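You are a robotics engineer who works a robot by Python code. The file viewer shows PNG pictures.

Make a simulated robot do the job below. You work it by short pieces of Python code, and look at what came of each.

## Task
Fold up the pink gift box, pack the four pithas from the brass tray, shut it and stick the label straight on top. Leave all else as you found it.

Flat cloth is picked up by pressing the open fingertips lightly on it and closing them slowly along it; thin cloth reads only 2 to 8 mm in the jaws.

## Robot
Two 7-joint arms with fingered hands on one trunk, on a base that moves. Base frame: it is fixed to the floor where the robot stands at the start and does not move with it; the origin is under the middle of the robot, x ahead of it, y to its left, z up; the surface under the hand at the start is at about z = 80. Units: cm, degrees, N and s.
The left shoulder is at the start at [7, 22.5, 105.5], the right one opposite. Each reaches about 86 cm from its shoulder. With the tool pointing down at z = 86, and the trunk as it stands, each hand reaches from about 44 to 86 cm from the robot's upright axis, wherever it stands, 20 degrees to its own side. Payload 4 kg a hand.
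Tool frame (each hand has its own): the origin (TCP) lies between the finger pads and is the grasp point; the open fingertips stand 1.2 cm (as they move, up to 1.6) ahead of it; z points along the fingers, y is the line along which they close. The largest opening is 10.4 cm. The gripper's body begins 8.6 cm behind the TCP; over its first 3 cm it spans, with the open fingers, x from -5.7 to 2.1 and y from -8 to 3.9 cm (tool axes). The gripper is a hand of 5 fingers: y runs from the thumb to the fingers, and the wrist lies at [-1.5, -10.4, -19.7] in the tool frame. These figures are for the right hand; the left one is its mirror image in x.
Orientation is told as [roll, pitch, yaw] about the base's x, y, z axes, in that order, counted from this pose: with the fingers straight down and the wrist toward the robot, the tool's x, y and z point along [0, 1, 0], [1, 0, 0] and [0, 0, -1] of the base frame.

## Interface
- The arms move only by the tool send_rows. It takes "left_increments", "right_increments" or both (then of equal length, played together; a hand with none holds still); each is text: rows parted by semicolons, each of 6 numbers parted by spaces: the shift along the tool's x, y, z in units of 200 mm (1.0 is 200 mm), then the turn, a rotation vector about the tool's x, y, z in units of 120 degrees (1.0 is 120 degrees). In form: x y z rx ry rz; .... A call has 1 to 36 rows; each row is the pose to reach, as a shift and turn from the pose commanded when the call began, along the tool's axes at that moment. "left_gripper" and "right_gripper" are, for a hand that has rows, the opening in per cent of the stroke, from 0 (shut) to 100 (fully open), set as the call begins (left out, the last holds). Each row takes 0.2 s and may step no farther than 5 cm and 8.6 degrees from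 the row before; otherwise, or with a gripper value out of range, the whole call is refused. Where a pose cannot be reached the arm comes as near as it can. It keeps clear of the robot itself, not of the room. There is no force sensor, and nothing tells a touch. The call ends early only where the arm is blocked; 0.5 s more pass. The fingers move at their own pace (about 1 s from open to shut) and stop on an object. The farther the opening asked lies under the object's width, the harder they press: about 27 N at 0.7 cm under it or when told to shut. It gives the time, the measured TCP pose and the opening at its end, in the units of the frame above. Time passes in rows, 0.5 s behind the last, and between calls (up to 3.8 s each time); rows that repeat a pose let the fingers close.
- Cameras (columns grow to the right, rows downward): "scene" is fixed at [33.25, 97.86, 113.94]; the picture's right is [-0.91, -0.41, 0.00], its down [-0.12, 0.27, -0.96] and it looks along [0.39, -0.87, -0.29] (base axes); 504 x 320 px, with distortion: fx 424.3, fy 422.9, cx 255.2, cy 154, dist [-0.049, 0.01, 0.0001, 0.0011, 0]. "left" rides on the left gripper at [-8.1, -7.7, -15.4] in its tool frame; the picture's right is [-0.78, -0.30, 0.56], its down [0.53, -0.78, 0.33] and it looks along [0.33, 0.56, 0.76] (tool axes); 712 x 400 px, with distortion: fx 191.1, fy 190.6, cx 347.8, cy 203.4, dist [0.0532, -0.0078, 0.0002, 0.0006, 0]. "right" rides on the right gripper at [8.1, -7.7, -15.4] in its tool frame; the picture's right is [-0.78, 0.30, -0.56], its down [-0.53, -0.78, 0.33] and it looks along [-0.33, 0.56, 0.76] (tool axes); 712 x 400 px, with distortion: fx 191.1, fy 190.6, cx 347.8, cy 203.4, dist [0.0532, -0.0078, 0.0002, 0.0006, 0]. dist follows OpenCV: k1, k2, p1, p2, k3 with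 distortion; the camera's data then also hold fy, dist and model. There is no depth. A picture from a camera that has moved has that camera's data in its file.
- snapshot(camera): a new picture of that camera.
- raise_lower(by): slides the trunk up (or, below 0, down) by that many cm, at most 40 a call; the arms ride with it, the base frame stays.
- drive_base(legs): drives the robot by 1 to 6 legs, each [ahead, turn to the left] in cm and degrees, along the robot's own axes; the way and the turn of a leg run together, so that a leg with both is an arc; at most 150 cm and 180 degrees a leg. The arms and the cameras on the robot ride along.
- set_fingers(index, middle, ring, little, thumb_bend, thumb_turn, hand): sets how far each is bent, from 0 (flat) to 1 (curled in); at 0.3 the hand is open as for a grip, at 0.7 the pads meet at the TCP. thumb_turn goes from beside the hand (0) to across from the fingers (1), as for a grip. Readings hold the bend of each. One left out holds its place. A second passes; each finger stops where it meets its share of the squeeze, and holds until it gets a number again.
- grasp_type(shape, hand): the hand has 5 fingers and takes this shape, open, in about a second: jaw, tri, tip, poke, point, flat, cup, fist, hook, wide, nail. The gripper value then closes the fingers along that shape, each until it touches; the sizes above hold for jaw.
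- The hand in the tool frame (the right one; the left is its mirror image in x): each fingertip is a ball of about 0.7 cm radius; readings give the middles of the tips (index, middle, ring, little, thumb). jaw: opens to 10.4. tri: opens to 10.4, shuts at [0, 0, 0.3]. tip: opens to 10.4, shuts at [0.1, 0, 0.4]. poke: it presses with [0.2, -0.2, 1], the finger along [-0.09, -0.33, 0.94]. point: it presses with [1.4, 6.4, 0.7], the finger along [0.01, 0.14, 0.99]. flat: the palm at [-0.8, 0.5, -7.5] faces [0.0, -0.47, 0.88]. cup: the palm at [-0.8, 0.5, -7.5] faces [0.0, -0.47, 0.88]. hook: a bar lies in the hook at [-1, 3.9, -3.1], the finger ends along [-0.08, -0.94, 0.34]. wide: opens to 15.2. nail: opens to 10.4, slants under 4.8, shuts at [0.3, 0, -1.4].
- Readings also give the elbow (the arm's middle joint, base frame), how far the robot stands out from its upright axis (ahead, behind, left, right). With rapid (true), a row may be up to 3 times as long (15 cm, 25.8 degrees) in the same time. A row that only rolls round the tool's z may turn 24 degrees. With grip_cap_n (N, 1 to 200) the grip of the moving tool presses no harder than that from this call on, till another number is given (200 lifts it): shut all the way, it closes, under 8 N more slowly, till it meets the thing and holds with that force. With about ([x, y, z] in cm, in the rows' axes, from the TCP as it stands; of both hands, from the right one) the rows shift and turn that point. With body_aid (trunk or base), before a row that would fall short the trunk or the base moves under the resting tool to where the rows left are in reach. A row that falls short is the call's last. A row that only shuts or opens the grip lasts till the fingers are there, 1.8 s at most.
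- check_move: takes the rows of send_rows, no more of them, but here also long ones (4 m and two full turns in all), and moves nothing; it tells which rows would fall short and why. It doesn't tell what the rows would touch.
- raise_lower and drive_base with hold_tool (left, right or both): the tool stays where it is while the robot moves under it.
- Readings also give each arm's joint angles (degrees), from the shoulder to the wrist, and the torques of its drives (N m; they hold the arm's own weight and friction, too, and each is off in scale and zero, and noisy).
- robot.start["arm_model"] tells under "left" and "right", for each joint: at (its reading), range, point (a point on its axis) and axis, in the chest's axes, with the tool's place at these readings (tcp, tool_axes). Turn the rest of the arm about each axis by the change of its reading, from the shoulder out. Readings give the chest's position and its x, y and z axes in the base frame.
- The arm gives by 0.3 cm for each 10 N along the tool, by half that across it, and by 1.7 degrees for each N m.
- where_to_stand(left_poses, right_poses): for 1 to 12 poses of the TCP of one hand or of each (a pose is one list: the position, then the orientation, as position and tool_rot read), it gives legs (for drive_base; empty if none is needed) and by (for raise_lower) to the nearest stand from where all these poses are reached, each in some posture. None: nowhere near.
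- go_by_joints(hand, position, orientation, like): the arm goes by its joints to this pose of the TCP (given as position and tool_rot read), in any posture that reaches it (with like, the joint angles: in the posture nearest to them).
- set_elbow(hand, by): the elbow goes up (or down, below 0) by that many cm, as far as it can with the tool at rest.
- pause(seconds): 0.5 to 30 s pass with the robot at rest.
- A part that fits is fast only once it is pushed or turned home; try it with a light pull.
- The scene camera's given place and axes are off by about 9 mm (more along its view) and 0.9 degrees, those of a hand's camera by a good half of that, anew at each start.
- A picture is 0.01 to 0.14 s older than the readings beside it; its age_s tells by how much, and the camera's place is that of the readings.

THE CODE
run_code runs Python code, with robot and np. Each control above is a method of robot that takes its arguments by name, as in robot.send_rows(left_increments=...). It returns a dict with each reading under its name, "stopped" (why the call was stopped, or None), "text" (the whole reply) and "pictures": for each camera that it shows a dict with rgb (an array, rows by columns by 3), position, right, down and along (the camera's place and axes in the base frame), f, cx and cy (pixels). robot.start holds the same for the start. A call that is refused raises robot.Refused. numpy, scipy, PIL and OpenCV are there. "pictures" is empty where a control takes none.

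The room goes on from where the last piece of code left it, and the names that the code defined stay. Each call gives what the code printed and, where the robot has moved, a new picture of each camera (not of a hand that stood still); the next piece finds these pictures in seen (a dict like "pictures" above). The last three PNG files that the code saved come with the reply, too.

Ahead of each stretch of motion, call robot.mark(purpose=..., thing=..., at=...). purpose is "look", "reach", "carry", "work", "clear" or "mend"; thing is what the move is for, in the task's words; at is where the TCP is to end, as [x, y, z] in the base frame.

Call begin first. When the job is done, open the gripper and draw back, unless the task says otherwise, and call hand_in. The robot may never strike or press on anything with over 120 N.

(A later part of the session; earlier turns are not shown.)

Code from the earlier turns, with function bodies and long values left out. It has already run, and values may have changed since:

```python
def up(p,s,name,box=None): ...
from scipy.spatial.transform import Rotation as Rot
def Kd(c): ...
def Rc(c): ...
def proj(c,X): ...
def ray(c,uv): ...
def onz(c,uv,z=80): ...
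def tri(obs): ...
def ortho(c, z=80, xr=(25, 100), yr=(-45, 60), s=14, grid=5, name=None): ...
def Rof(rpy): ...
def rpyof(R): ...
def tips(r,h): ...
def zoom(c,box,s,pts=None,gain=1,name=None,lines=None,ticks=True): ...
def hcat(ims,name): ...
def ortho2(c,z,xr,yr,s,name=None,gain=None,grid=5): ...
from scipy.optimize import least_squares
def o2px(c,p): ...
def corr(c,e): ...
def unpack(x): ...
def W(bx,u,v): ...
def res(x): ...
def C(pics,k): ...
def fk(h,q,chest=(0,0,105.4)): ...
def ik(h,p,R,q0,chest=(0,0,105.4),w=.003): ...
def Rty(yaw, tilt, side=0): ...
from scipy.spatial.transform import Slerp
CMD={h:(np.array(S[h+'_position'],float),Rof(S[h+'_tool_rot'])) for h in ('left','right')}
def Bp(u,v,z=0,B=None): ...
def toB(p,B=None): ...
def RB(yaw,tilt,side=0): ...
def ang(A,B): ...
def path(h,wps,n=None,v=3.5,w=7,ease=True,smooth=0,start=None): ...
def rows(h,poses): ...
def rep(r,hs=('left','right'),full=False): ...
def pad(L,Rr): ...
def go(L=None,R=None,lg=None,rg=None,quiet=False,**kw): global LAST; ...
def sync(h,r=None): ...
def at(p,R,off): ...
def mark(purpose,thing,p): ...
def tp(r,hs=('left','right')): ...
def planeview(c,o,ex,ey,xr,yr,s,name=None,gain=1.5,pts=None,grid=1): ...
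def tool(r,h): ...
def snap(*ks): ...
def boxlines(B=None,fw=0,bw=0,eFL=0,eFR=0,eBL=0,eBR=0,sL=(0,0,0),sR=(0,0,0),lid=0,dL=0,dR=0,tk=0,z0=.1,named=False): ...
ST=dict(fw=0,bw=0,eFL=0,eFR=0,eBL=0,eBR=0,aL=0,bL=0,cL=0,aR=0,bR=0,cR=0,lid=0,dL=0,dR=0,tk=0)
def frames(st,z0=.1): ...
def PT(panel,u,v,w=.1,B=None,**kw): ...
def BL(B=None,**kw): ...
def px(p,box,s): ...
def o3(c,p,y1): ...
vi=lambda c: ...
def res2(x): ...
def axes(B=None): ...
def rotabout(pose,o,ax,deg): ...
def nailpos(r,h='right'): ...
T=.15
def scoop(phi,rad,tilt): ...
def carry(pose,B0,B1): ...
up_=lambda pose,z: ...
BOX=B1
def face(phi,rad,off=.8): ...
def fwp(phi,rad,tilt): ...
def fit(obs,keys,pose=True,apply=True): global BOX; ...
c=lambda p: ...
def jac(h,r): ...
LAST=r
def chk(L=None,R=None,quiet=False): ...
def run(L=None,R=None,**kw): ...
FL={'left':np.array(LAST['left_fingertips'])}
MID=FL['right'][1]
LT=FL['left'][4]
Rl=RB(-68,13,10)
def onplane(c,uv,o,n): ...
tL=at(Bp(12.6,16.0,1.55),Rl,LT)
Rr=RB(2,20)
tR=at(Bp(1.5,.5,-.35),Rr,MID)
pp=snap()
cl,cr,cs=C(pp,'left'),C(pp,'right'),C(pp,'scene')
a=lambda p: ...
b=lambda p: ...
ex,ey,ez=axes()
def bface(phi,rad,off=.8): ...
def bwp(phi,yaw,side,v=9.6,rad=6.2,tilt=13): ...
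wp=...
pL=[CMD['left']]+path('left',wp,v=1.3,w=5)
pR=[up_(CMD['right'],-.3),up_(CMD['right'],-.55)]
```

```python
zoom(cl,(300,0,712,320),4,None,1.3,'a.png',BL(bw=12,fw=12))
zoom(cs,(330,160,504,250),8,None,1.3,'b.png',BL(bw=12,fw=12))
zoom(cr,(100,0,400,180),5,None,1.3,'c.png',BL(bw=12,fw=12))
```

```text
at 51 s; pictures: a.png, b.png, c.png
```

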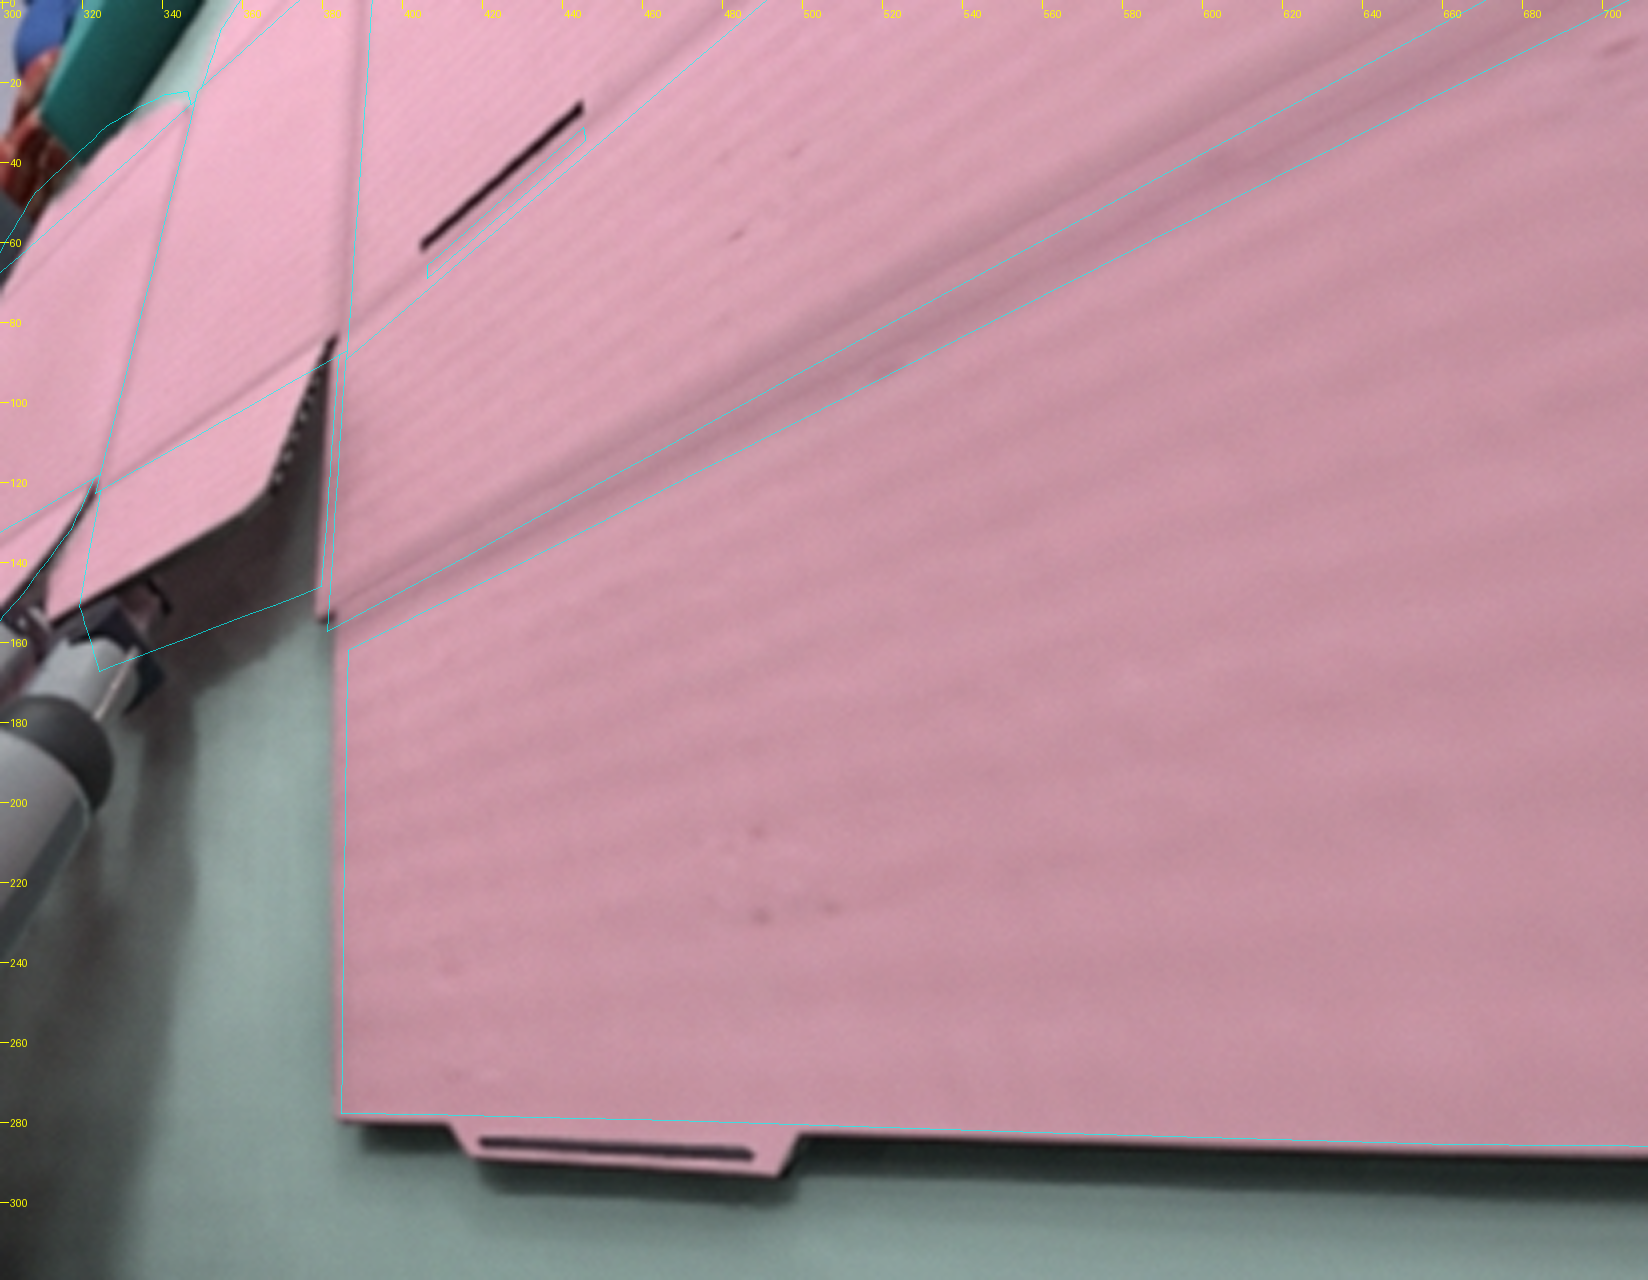

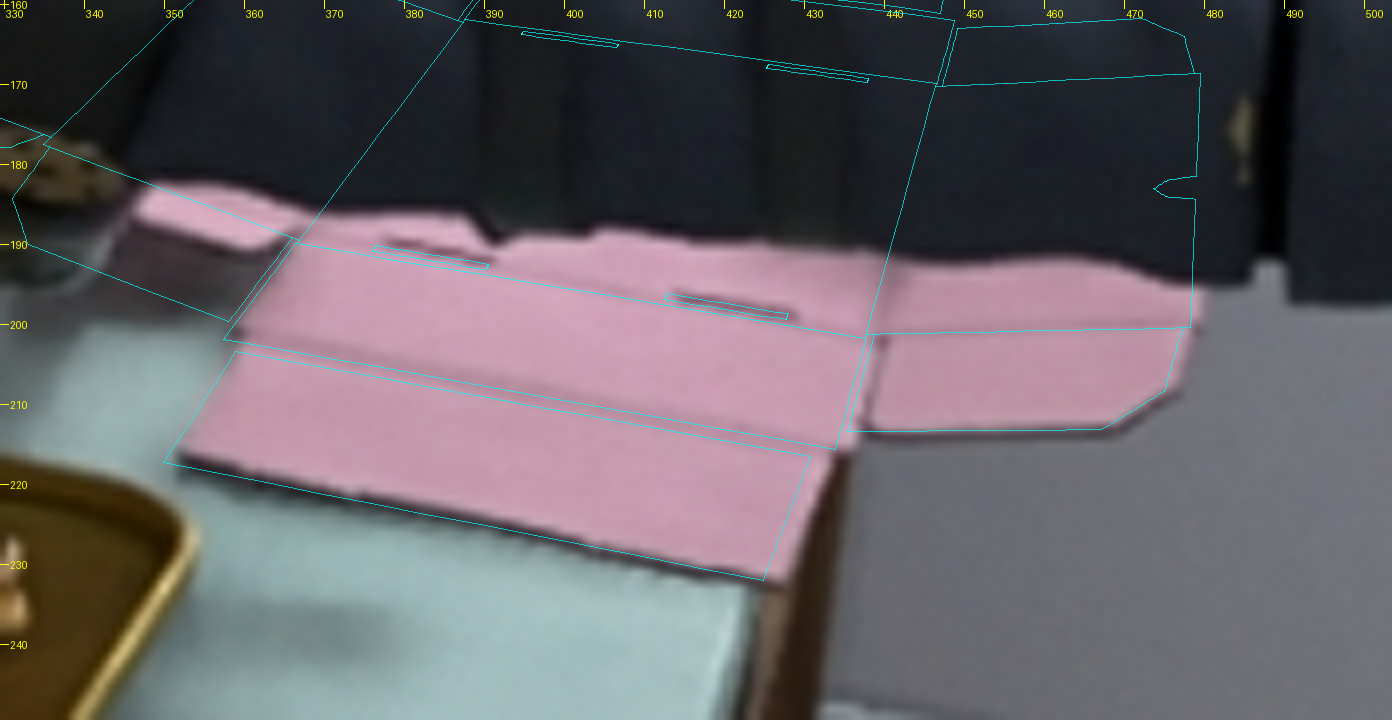

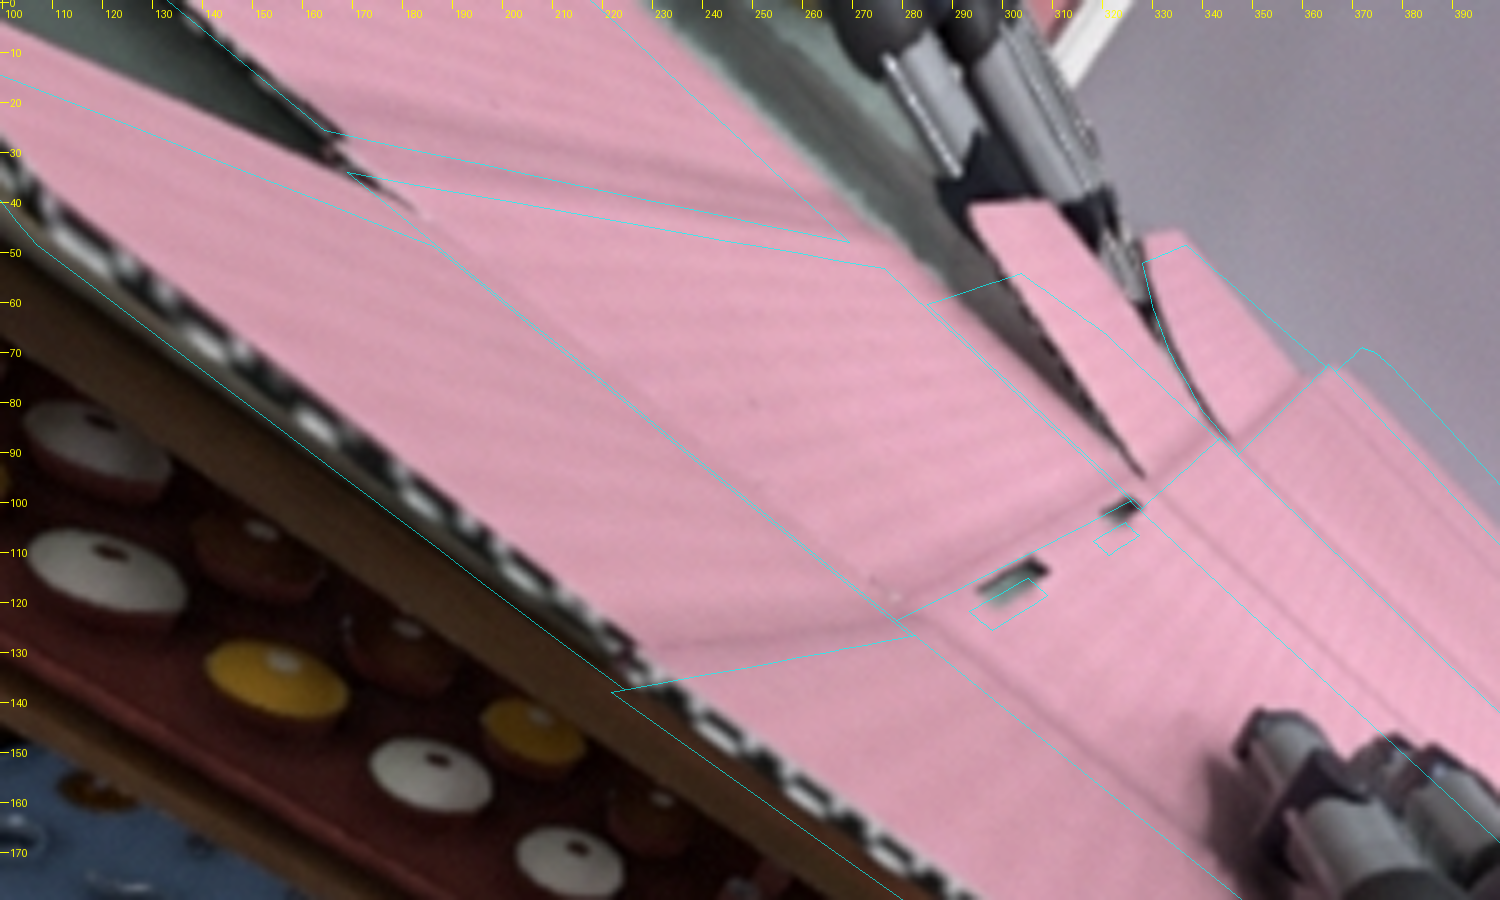

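```python
def fit6(obs,keys=()):
    def f(x):
        R=Rot.from_euler('xyz',x[3:6],degrees=True).as_matrix();F=frames({**ST,**dict(zip(keys,x[6:]))});out=[]
        for c,pn,uv,p in obs:
            Wd=lambda q:x[:3]+R@(F[pn]@np.r_[list(q)+[.075]*(3-len(q)),1])[:3]
            if np.ndim(uv)==1: out.append(proj(c,Wd(uv))-np.array(p))
            else:
                n=np.cross(Wd(uv[0])-c['position'],Wd(uv[1])-c['position']);n/=np.linalg.norm(n);out.append([n@ray(c,p)*c['f'],0])
        return np.concatenate(out+[(x-x0)*.01])
    x0=np.r_[BOX[:3],0,0,BOX[3],[ST[k] for k in keys]]
    s=least_squares(f,x0,loss='soft_l1');print(s.x,np.round(np.linalg.norm(s.fun[:2*len(obs)].reshape(-1,2),axis=1),1));return s.x
c=lambda p:px(p,(330,160),8)
x=fit6([(cl,'base',(6.6,27.17,T),a((330,560))),(cl,'base',(7.3,19.2,T),a((320,311))),(cl,'base',(7.3,11.6,T),a((328,168))),(cl,'base',(5.3,10.75,.08),a((371,123))),(cl,'base',(2.3,10.75,.08),a((450,53))),(cl,'base',((0,27.17,T),(5,27.17,T)),a((900,575))),(cr,'base',(-3.8,11,T),b((1470,234))),(cr,'base',(3.8,11,T),b((1511,204))),(cs,'base',(6.6,27.17,T),c((176,452))),(cs,'base',(-6.6,27.17,T),c((782,578)))])
BOX=np.array([x[0],x[1],79.92,x[5]]);ex,ey,ez=axes()
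y0=BOX[3]
wp=[at(Bp(12.4,13,1.8),RB(-67,13,10),LT),bwp(24,-67,9)]+[bwp(ph,y-y0,s) for ph,y,s in [(36,-70,8),(48,-72,6),(60,-76,4),(72,-79,2),(84,-83,0),(94,-86,0),(103,-88,0)]]
pL=[CMD['left']]*3+path('left',wp,v=1.3,w=5)
tR=at(Bp(2.3,.5,-1.0),RB(2,15),MID)
pR=path('right',[tR],n=4)
mark('work','pink gift box back wall',pL[-1][0])
r=run(pL,pR);print(len(pL))
pp=snap();cl,cr,cs=C(pp,'left'),C(pp,'right'),C(pp,'scene')
hcat([zoom(cl,(220,0,712,400),2,None,1.3,None,BL(bw=103,fw=25)),zoom(cr,(60,0,460,330),2,None,1.3,None,BL(bw=103,fw=25))],'a.png')
```

```text
[38.92 -2.65 80.36 -0.44 -1.   -2.29] [0.4 0.7 1.6 0.2 0.9 0.4 0.4 1.9 0.1 0.5]
t 54.7 chest [-15.85, 0.06, 115.4]
left pos [50.14 11.65 80.82] err [0.28 0.49 0.4 ] rot err [-1.23  0.51  2.96] open 0.0 flat elbow [19.41, 29.55, 100.78]
   q [60.0, 14.5, -38.3, 34.3, 90.6, -78.3, -84.4] tq [14.31, -6.22, 0.12, 6.46, 0.95, -2.74, -0.61]
   bend [0.0, 0.0, 0.0, 0.02, 0.32, 0.0] tips [[-1.81, 9.83, -2.78], [2.36, 10.88, -2.44], [3.4, 9.76, -2.3], [5.45, 7.44, -3.42], [-4.07, 5.66, -4.69]]
   tips in box [[10.02, 5.74, 6.02], [14.29, 5.17, 5.91], [15.19, 6.35, 5.49], [16.91, 9.11, 5.99], [7.21, 9.93, 6.88]]
right pos [31.46 -1.26 75.58] err [ 0.01 -0.01  1.2 ] rot err [ 0.42 -3.61 -1.27] open 0.02 flat elbow [7.48, -32.45, 88.24]
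   q [29.6, 20.6, -74.0, 110.4, -19.8, -84.9, 77.5] tq [4.29, 0.16, -1.74, -0.59, 3.08, 1.3, -0.64]
   bend [0.01, 0.0, 0.0, 0.01, 0.7, 0.0] tips [[1.27, 9.48, -2.25], [-0.88, 10.51, -1.85], [-3.08, 9.69, -2.21], [-5.56, 7.43, -3.6], [4.23, 5.54, -4.69]]
   tips in box [[0.75, 2.43, 0.83], [1.88, 0.29, 0.76], [1.01, -1.92, 0.82], [-1.54, -4.44, 1.4], [-3.81, 5.32, 1.91]]
17
at 55 s; pictures: scene, right, left, a.png
```

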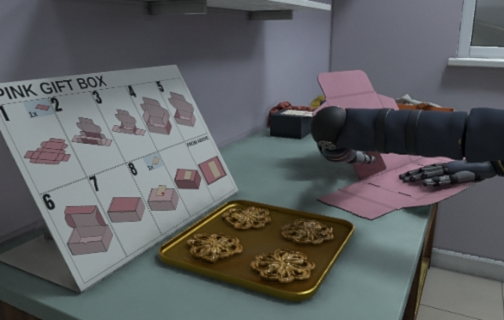

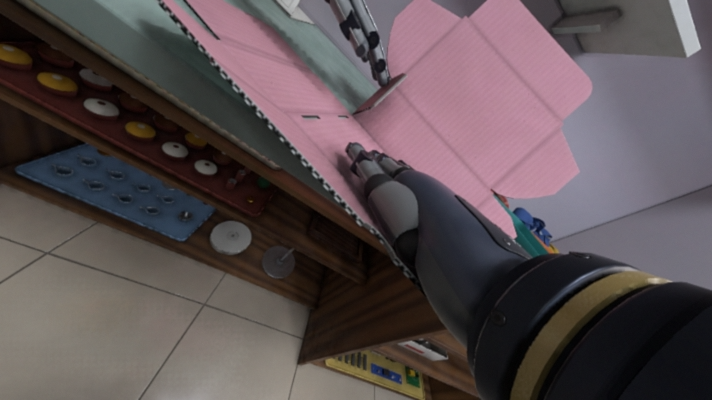

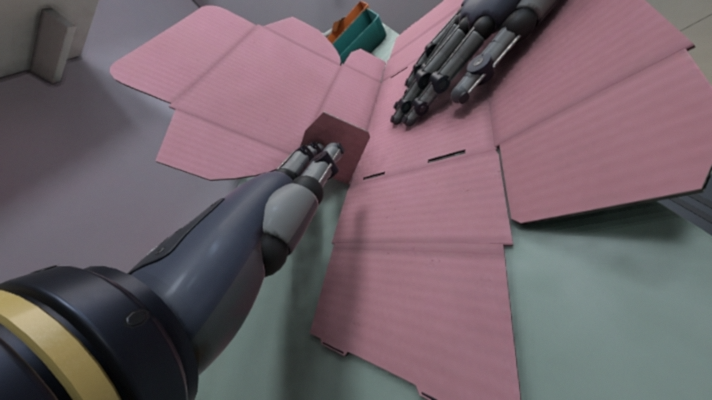

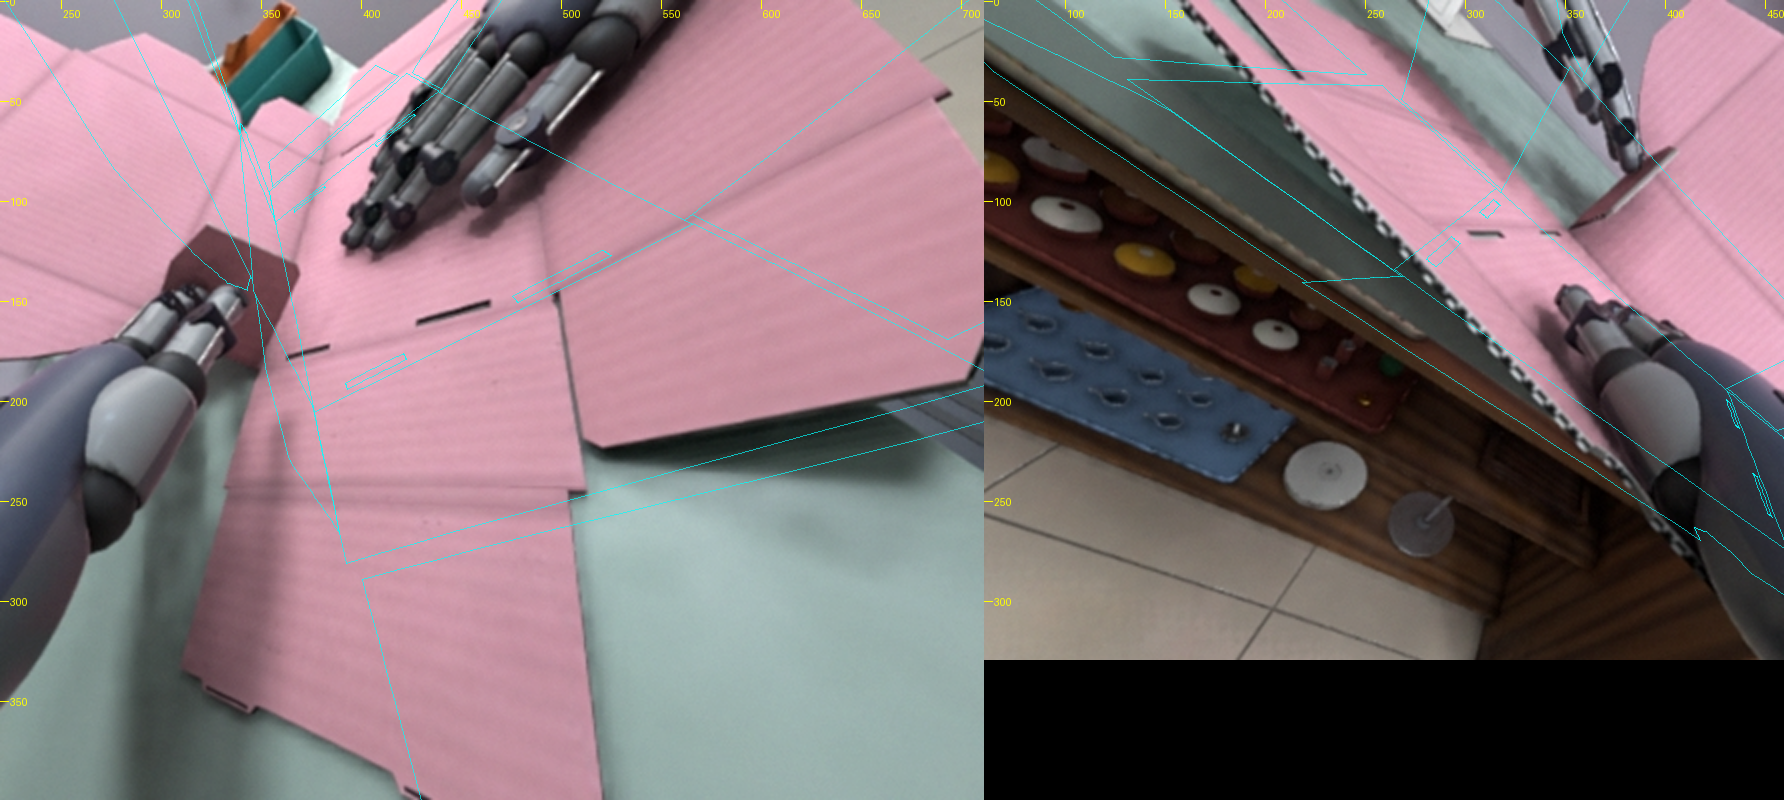

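```python
a=lambda p:px(p,(220,0),2);b=lambda p:px((p[0]-984,p[1]),(60,0),2)
Bold=BOX.copy();BOX=np.array([39,-5,79.92,-25.]);ST.update(bw=60,fw=25,eBL=80,lid=0)
obs=[(cl,'base',(6.6,27.17,T),a((181,668))),(cl,'base',(7.3,19.2,T),a((223,488))),(cl,'base',(-7.3,19.2,T),a((586,490))),(cl,'base',(3.8,10.8,.08),a((308,352))),(cl,'base',(-3.8,10.8,.08),a((454,312))),(cl,'base',(3.8,-11.1,.08),a((357,145))),(cr,'base',(-3.8,11.1,T),b((1486,234))),(cr,'base',(3.8,11.1,T),b((1550,233))),(cs,'base',(6.6,27.17,T),(319.5,198.5)),(cs,'base',(-6.6,27.17,T),(369.5,219.5)),
(cl,'lid',(28.8,10.5),(173,108)),(cl,'lid',(28.8,-10.5),(257,24)),(cr,'lid',(28.8,10.5),(468,20)),(cr,'lid',(28.8,-10.5),(562,123)),(cr,'bw',(14.76,-10.6),(494,191)),(cl,'eBL',(12.95,18.05),a((208,226))),(cl,'fw',(-14.72,11.3),a((951,94)))]
x=fit6(obs,['bw','lid','eBL','fw'])
zoom(cl,(220,70,420,230),7,tp(r,['left']),1.4,'a.png');zoom(cr,(310,0,450,140),8,tp(r,['left']),1.4,'b.png')
zoom(cs,(290,60,504,240),6,None,1.4,'c.png')
```

```text
[ 38.06  -4.11  80.09  -0.31  -0.74 -24.37  58.53  -7.15 105.37  24.16] [1.2 1.4 0.8 1.  0.7 1.4 1.5 0.7 3.4 0.9 4.2 0.6 4.5 1.4 1.8 0.6 0.4]
at 55 s; pictures: a.png, b.png, c.png
```

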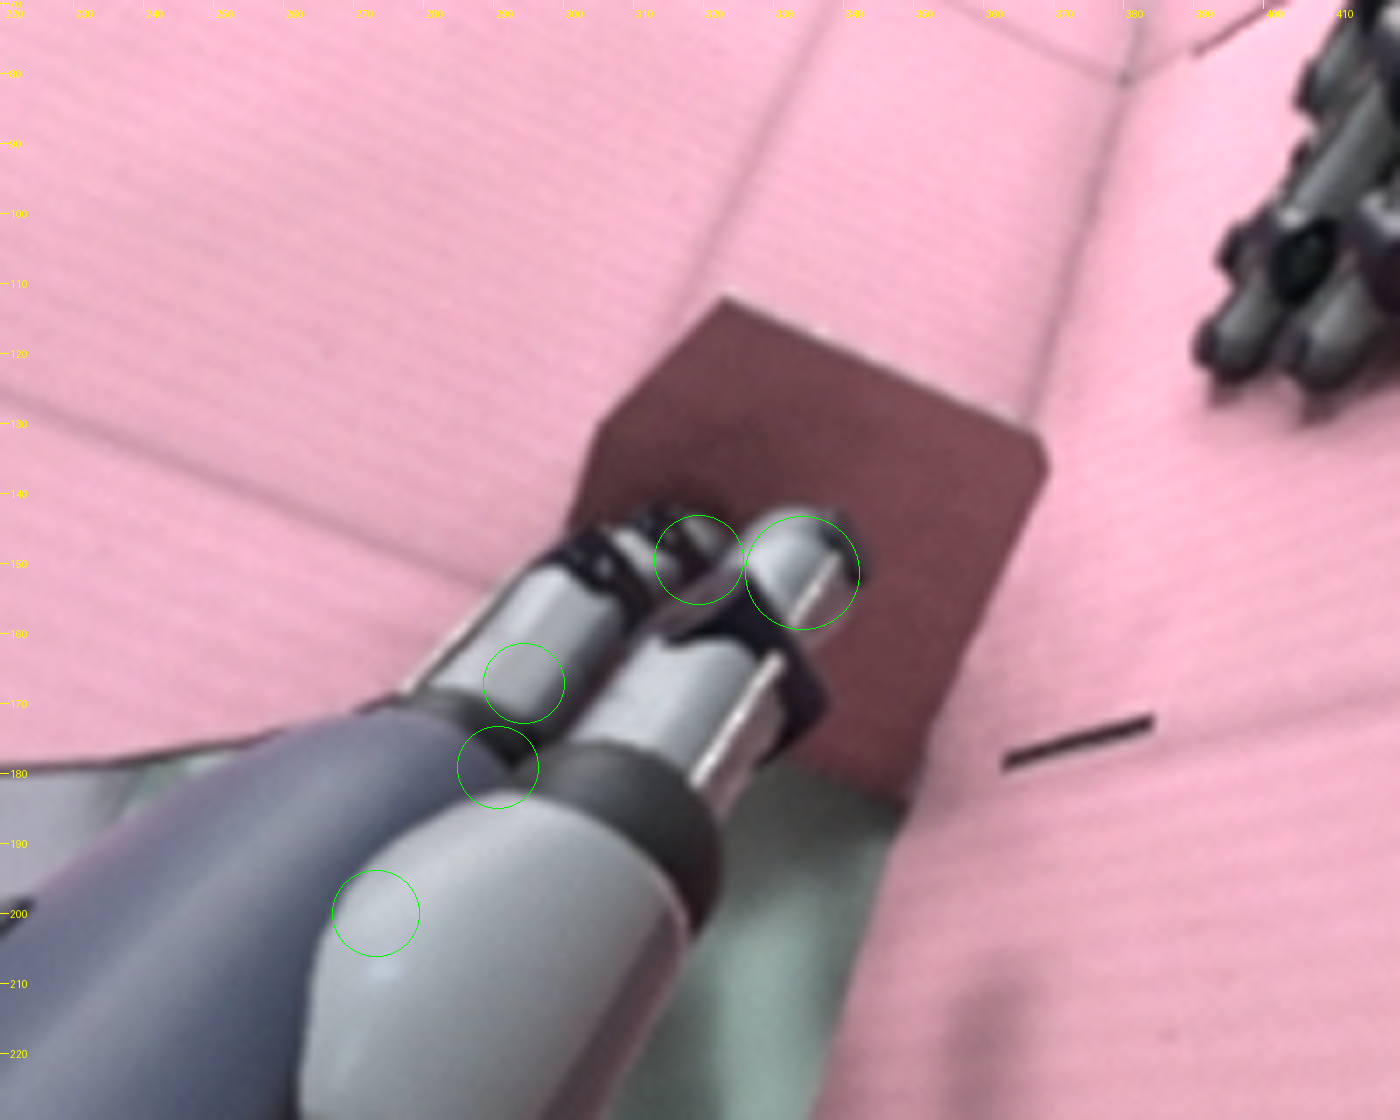

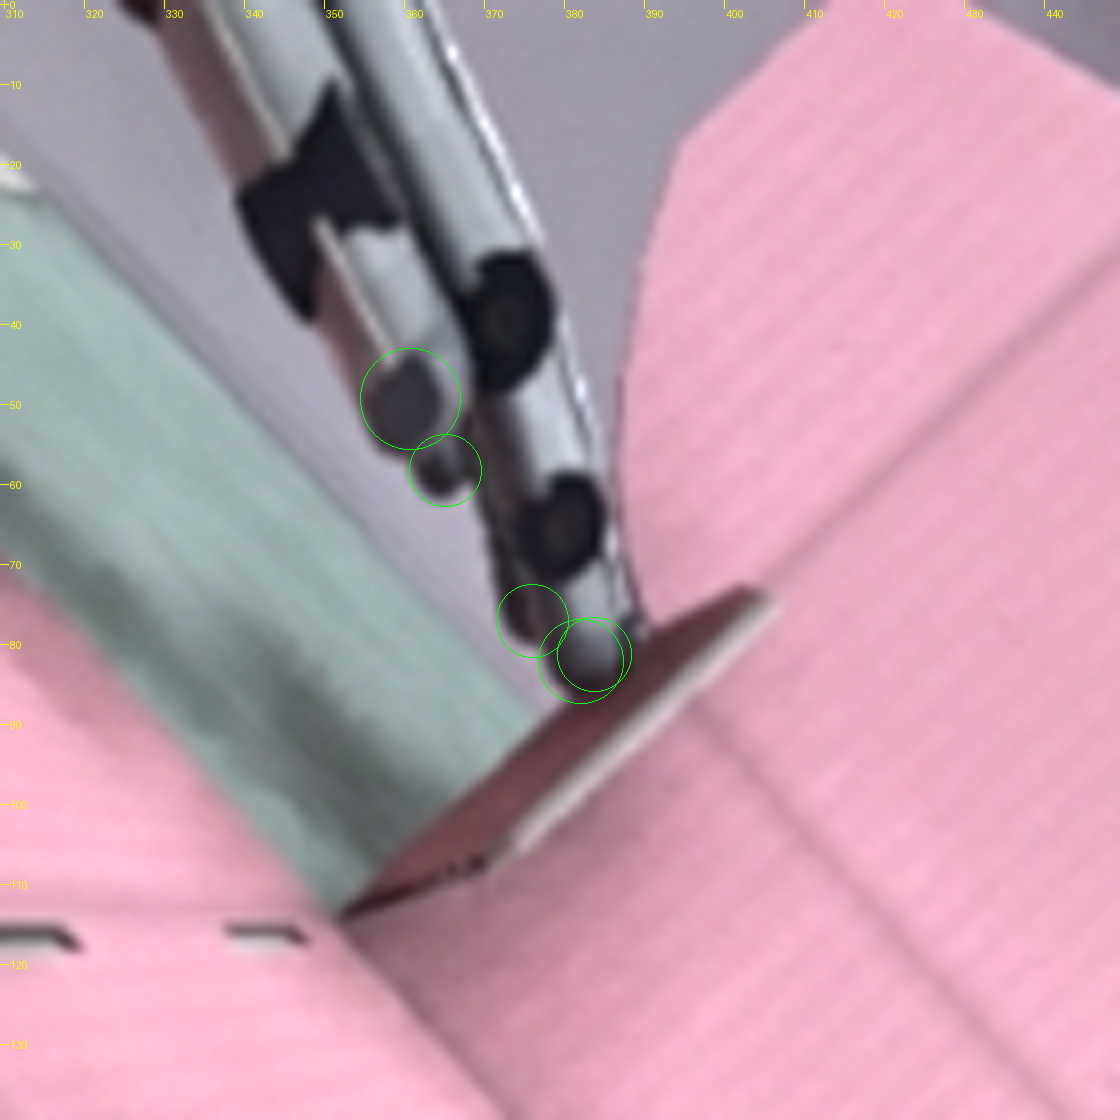

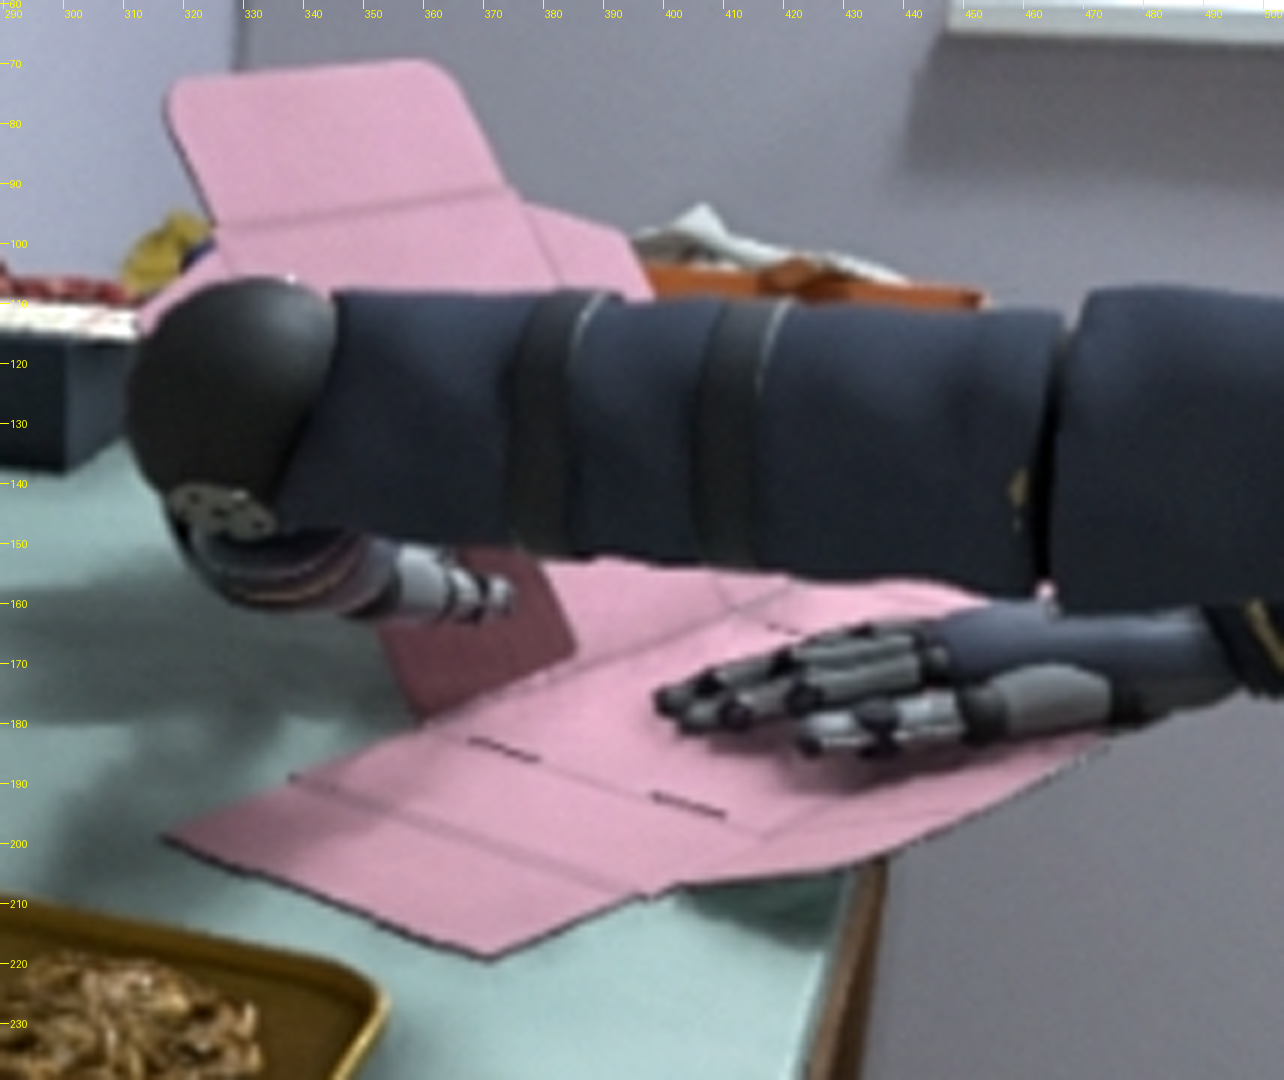

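```python
BOX=np.array([38.06,-4.11,79.92,-24.37]);ST.update(bw=58.5,lid=-6,eBL=105,fw=24);ex,ey,ez=axes()
def inpanel(X,pn,**kw):
    Tm=np.linalg.inv(frames({**ST,**kw})[pn]);Q=toB(np.atleast_2d(X));return (np.c_[Q,np.ones(len(Q))]@Tm.T)[:,:3]
print(toB(tips(LAST,'left')));print(inpanel(tips(LAST,'left'),'bw'));print(toB(tips(LAST,'right')))
def force(h,r,ref):
    q=np.array(r[h+'_joint angles']);p0,R0_,_=fk(h,q);J=np.zeros((6,7))
    for i in range(7):
        d=np.zeros(7);d[i]=.01;p,R,_=fk(h,q+d);J[:3,i]=(p-p0)/np.radians(.01)/100;J[3:,i]=Rot.from_matrix(R@R0_.T).as_rotvec()/np.radians(.01)
    return np.linalg.lstsq(J.T,np.array(r[h+'_joint torques'])-np.array(ref),rcond=None)[0]
print(force('left',LAST,[19,1.2,4,6,.9,.3,.25]),force('right',LAST,[11,1,4.5,4.3,-.8,.4,-.12]))
```

```text
[[ 7.3  10.77  6.02]
 [11.48 11.85  5.91]
 [11.86 13.27  5.49]
 [12.42 16.48  5.99]
 [ 3.13 13.6   6.88]]
[[12.33 10.77  3.15]
 [14.41 11.85 -0.47]
 [14.26 13.27 -1.02]
 [14.97 16.48 -1.23]
 [10.87 13.6   7.15]]
[[-0.04  4.21  0.83]
 [ 1.81  2.66  0.76]
 [ 1.84  0.28  0.82]
 [ 0.42 -3.01  1.4 ]
 [-5.35  5.18  1.91]]
[ 8.21 -7.46 -8.3   0.15  2.67 -4.21] [  4.23  10.18 -19.35  -0.92   0.95   0.41]
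at 55 s; pictures: none, as the robot has not moved
```

```python
o=Bp(7.25,0,.1);s0=CMD['left']
mid_t=np.array([2.36,10.88,-2.44])
def arc(d,out=0,k=.65):
    m=s0[0]+s0[1]@mid_t
    m2=rotabout((m,s0[1]),o,-ey,d)[0]+ey*out
    return at(m2,rotabout(s0,o,-ey,d*k)[1],mid_t)
pL=[arc(d) for d in (4,11,19,27,32)]
mark('work','pink gift box back wall',pL[-1][0])
r=run(L=pL);rep(r,['right'])
pp=snap();cl,cr,cs=C(pp,'left'),C(pp,'right'),C(pp,'scene')
hcat([zoom(cl,(120,0,612,400),2,None,1.3,None,BL(bw=90,lid=0)),zoom(cr,(200,0,600,330),2,None,1.3,None,BL(bw=90,lid=0))],'a.png')
```

```text
t 56.4 chest [-15.83, 0.11, 115.41]
left pos [49.25 12.04 80.32] err [0.48 0.39 0.72] rot err [-2.01  1.17  2.72] open 9.6 flat elbow [13.9, 34.39, 94.79]
   q [44.3, 22.9, -31.8, 57.3, 96.8, -66.4, -94.9] tq [9.38, -2.93, -3.2, 7.09, 0.07, -3.35, -0.58]
   bend [0.01, 0.03, 0.0, 0.01, 0.32, 0.0] tips [[-0.9, 9.61, -2.38], [0.68, 10.26, -1.59], [3.31, 9.59, -2.38], [5.45, 7.44, -3.42], [-4.07, 5.66, -4.69]]
   tips in box [[5.26, 11.31, 6.02], [7.14, 11.38, 6.06], [8.69, 13.42, 7.26], [9.18, 16.51, 7.94], [0.19, 13.56, 5.52]]
t 56.4 chest [-15.83, 0.11, 115.41]
right pos [31.31 -1.05 75.45] err [-0.14  0.2   1.07] rot err [ 0.53 -3.21 -0.74] open 9.6 flat elbow [7.31, -32.34, 88.52]
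   q [29.6, 20.7, -74.0, 110.4, -19.3, -84.4, 77.3] tq [5.65, 0.34, 0.17, -0.23, 2.24, 0.56, -0.56]
   bend [0.0, 0.0, 0.0, 0.01, 0.7, 0.0] tips [[1.19, 9.63, -2.57], [-1.13, 10.73, -2.02], [-3.33, 9.82, -2.46], [-5.56, 7.43, -3.6], [4.0, 5.75, -4.64]]
   tips in box [[-0.2, 4.35, 0.99], [1.84, 2.71, 0.79], [1.79, 0.29, 0.9], [0.26, -2.8, 1.22], [-5.29, 5.21, 1.77]]
at 56 s; pictures: scene, right, left, a.png
```

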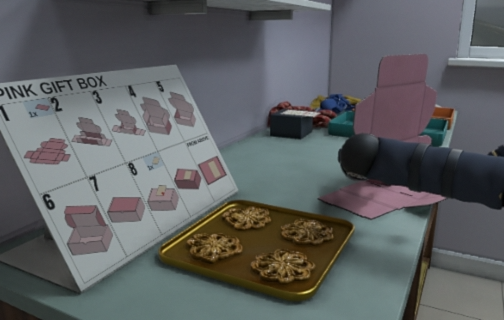

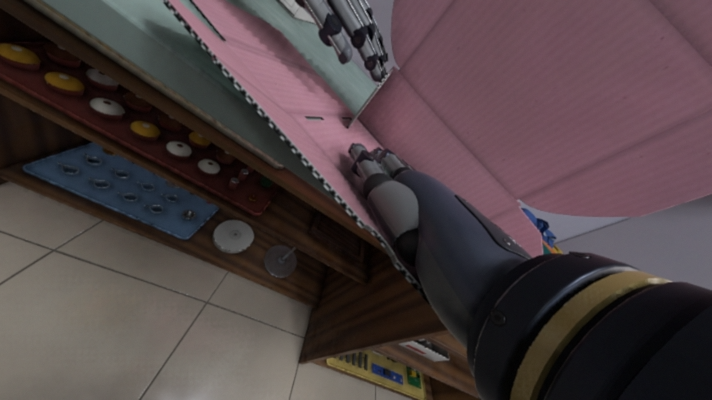

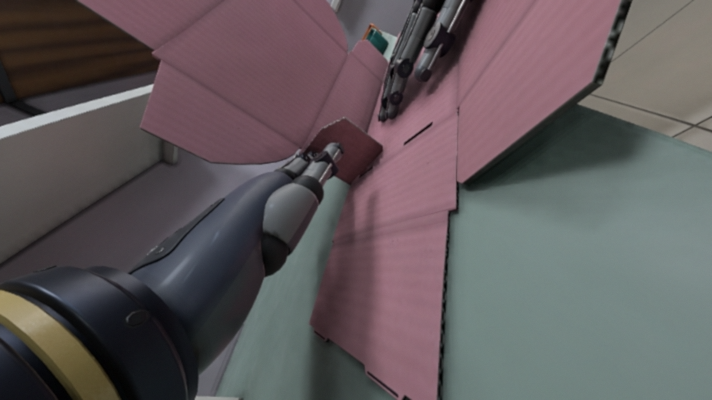

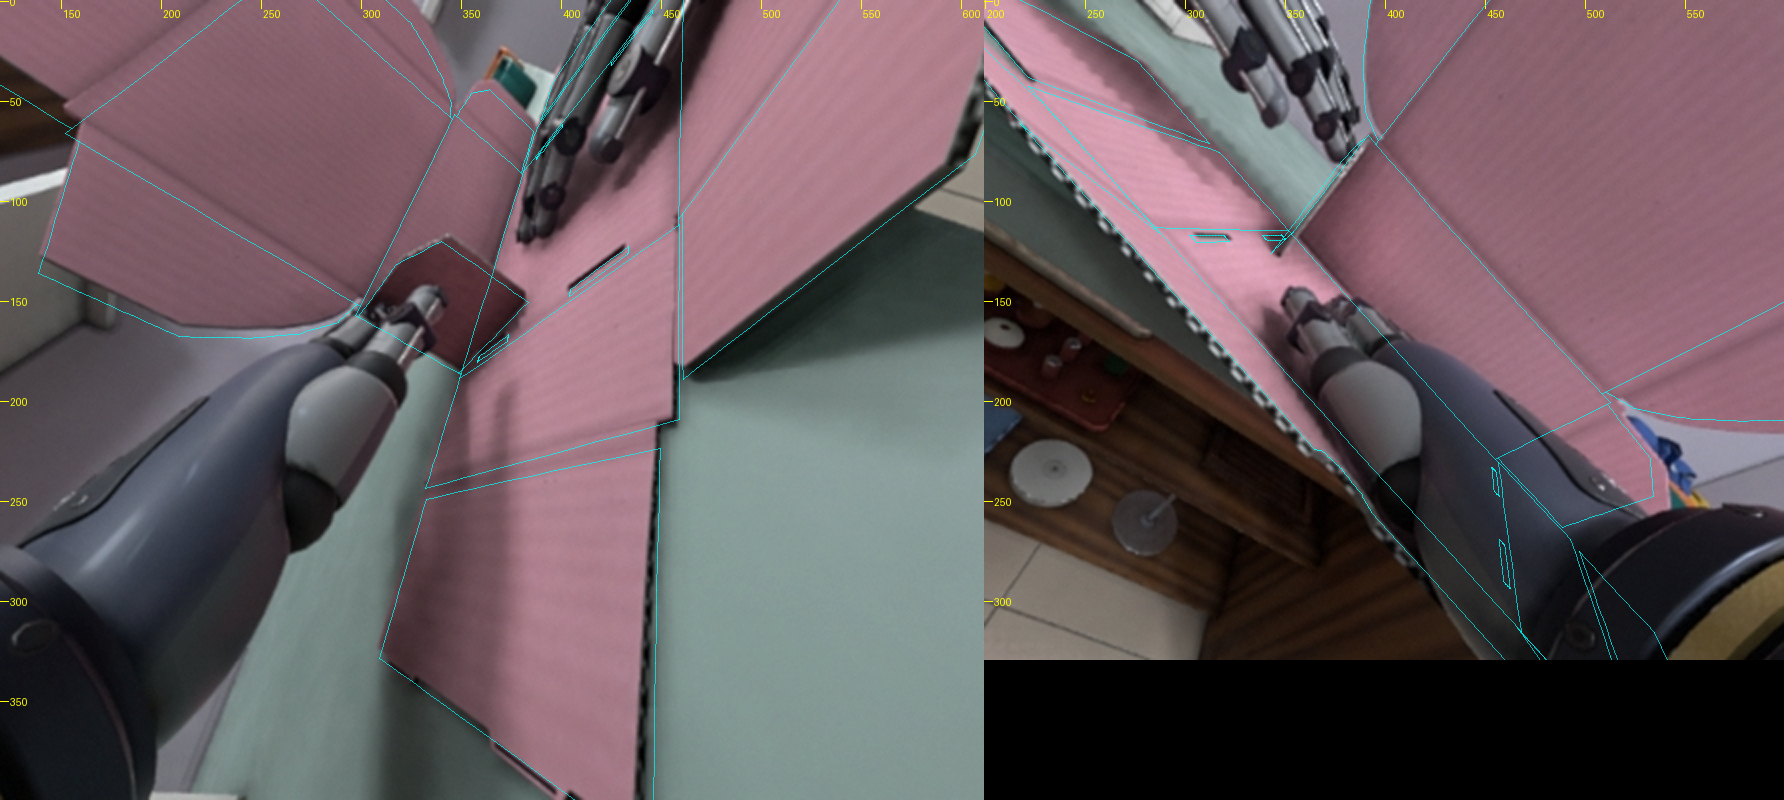

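```python
pL=[arc(26,.1),arc(16,.2),arc(6,.4),arc(-4,.8),arc(-11,1.8),arc(-15,3.5),arc(-17,5.5),arc(-18,6.5)]
pL=[(p+ez*z,R) for (p,R),z in zip(pL,[0,0,0,0,0,0,.2,.4])]
mark('mend','pink gift box back wall',pL[-1][0])
for h in (pL[-1],): print(np.round(toB(h[0]+FL['left']@h[1].T),1).tolist())
r=run(L=pL);rep(r,['right'])
pp=snap();cl,cr,cs=C(pp,'left'),C(pp,'right'),C(pp,'scene')
hcat([zoom(cl,(120,0,612,400),2,None,1.3,None,BL(bw=38,lid=-3,eBL=52)),zoom(cr,(200,0,600,330),2,None,1.3,None,BL(bw=38,lid=-3,eBL=52))],'a.png')
```

```text
[[8.8, 16.9, 4.7], [11.0, 16.8, 3.9], [12.8, 18.8, 3.9], [13.5, 22.0, 4.0], [4.5, 19.6, 7.0]]
8 rows: left hand would fall short: row 5, 6, 7, 8 (row 5: joint 4 at its end (1 is at the shoulder); short by 0.6 cm and 2.0 degrees; no clear posture reaches the last pose from here; it does with the base 10.0 cm ahead and 0.0 to the left; it does with the tool turned by [2.0, -30.0, 4.0] degrees about the base axes; with body_aid the robot looks for a place from which the rows are in reach)
Traceback (most recent call last):
  File "code47", line 6, in <module>
    r=run(L=pL);rep(r,['right'])
  File "code35", line 10, in run
    if not chk(L,R,True): raise RuntimeError('not in reach')
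                          ^^^^^^^^^^^^^^^^^^^^^^^^^^^^^^^^^^
RuntimeError: not in reach
at 56 s; pictures: scene
```

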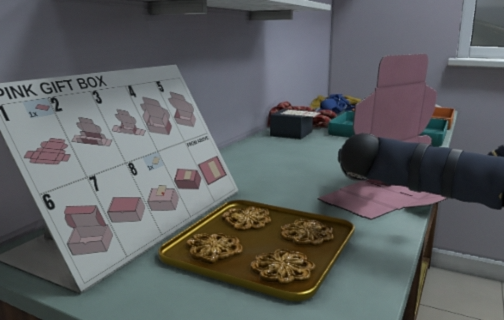

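```python
mids=[p+R@mid_t for p,R in pL]
sl=Slerp([0,1],Rot.from_matrix([CMD['left'][1],Rty(-70,13,6)]))
pL=[at(m,sl(t).as_matrix(),mid_t) for m,t in zip(mids,[.06,.18,.32,.48,.64,.8,.93,1])]
print(np.round(toB(pL[-1][0]+FL['left']@pL[-1][1].T),1).tolist())
mark('mend','pink gift box back wall',pL[-1][0])
r=run(L=pL);rep(r,['right'])
pp=snap();cl,cr,cs=C(pp,'left'),C(pp,'right'),C(pp,'scene')
hcat([zoom(cl,(120,0,612,400),2,None,1.3,None,BL(bw=38,lid=-3,eBL=52)),zoom(cr,(200,0,600,330),2,None,1.3,None,BL(bw=38,lid=-3,eBL=52))],'a.png')
```

```text
[[9.1, 15.8, 3.6], [11.4, 16.5, 3.5], [12.4, 18.9, 4.1], [12.0, 22.1, 4.6], [3.8, 16.8, 4.6]]
t 59.2 chest [-16.08, -0.01, 115.54]
left pos [51.3  15.47 79.05] err [-0.09  0.13 -0.12] rot err [-0.34 -0.16  0.09] open 9.6 flat elbow [15.53, 34.71, 96.55]
   q [49.3, 23.8, -37.0, 54.9, 85.1, -62.8, -70.5] tq [18.15, 1.54, 4.91, 5.4, 0.76, 0.36, 0.22]
   bend [0.01, 0.0, 0.0, 0.0, 0.32, 0.0] tips [[-1.07, 9.62, -2.38], [1.1, 10.77, -2.07], [3.31, 9.59, -2.38], [5.41, 7.62, -3.63], [-4.07, 5.66, -4.69]]
   tips in box [[9.06, 15.94, 3.53], [11.43, 16.6, 3.73], [12.14, 19.01, 3.99], [12.03, 21.99, 4.96], [3.75, 16.88, 4.54]]
t 59.2 chest [-16.08, -0.01, 115.54]
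right pos [31.28 -1.01 75.57] err [-0.17  0.24  1.19] rot err [ 0.45 -3.2  -0.47] open 9.6 flat elbow [7.51, -32.04, 88.72]
   q [29.8, 20.7, -74.0, 110.3, -19.0, -84.4, 76.9] tq [4.09, 1.04, -0.35, 0.03, 2.62, -0.02, -0.36]
   bend [0.0, 0.0, 0.0, 0.01, 0.71, 0.0] tips [[1.12, 9.7, -2.36], [-1.1, 10.63, -1.91], [-3.21, 9.8, -2.34], [-5.56, 7.43, -3.6], [4.0, 5.72, -4.73]]
   tips in box [[-0.12, 4.41, 0.93], [1.71, 2.79, 0.78], [1.71, 0.48, 0.91], [0.23, -2.73, 1.34], [-5.41, 5.23, 1.96]]
at 59 s; pictures: scene, left, a.png
```

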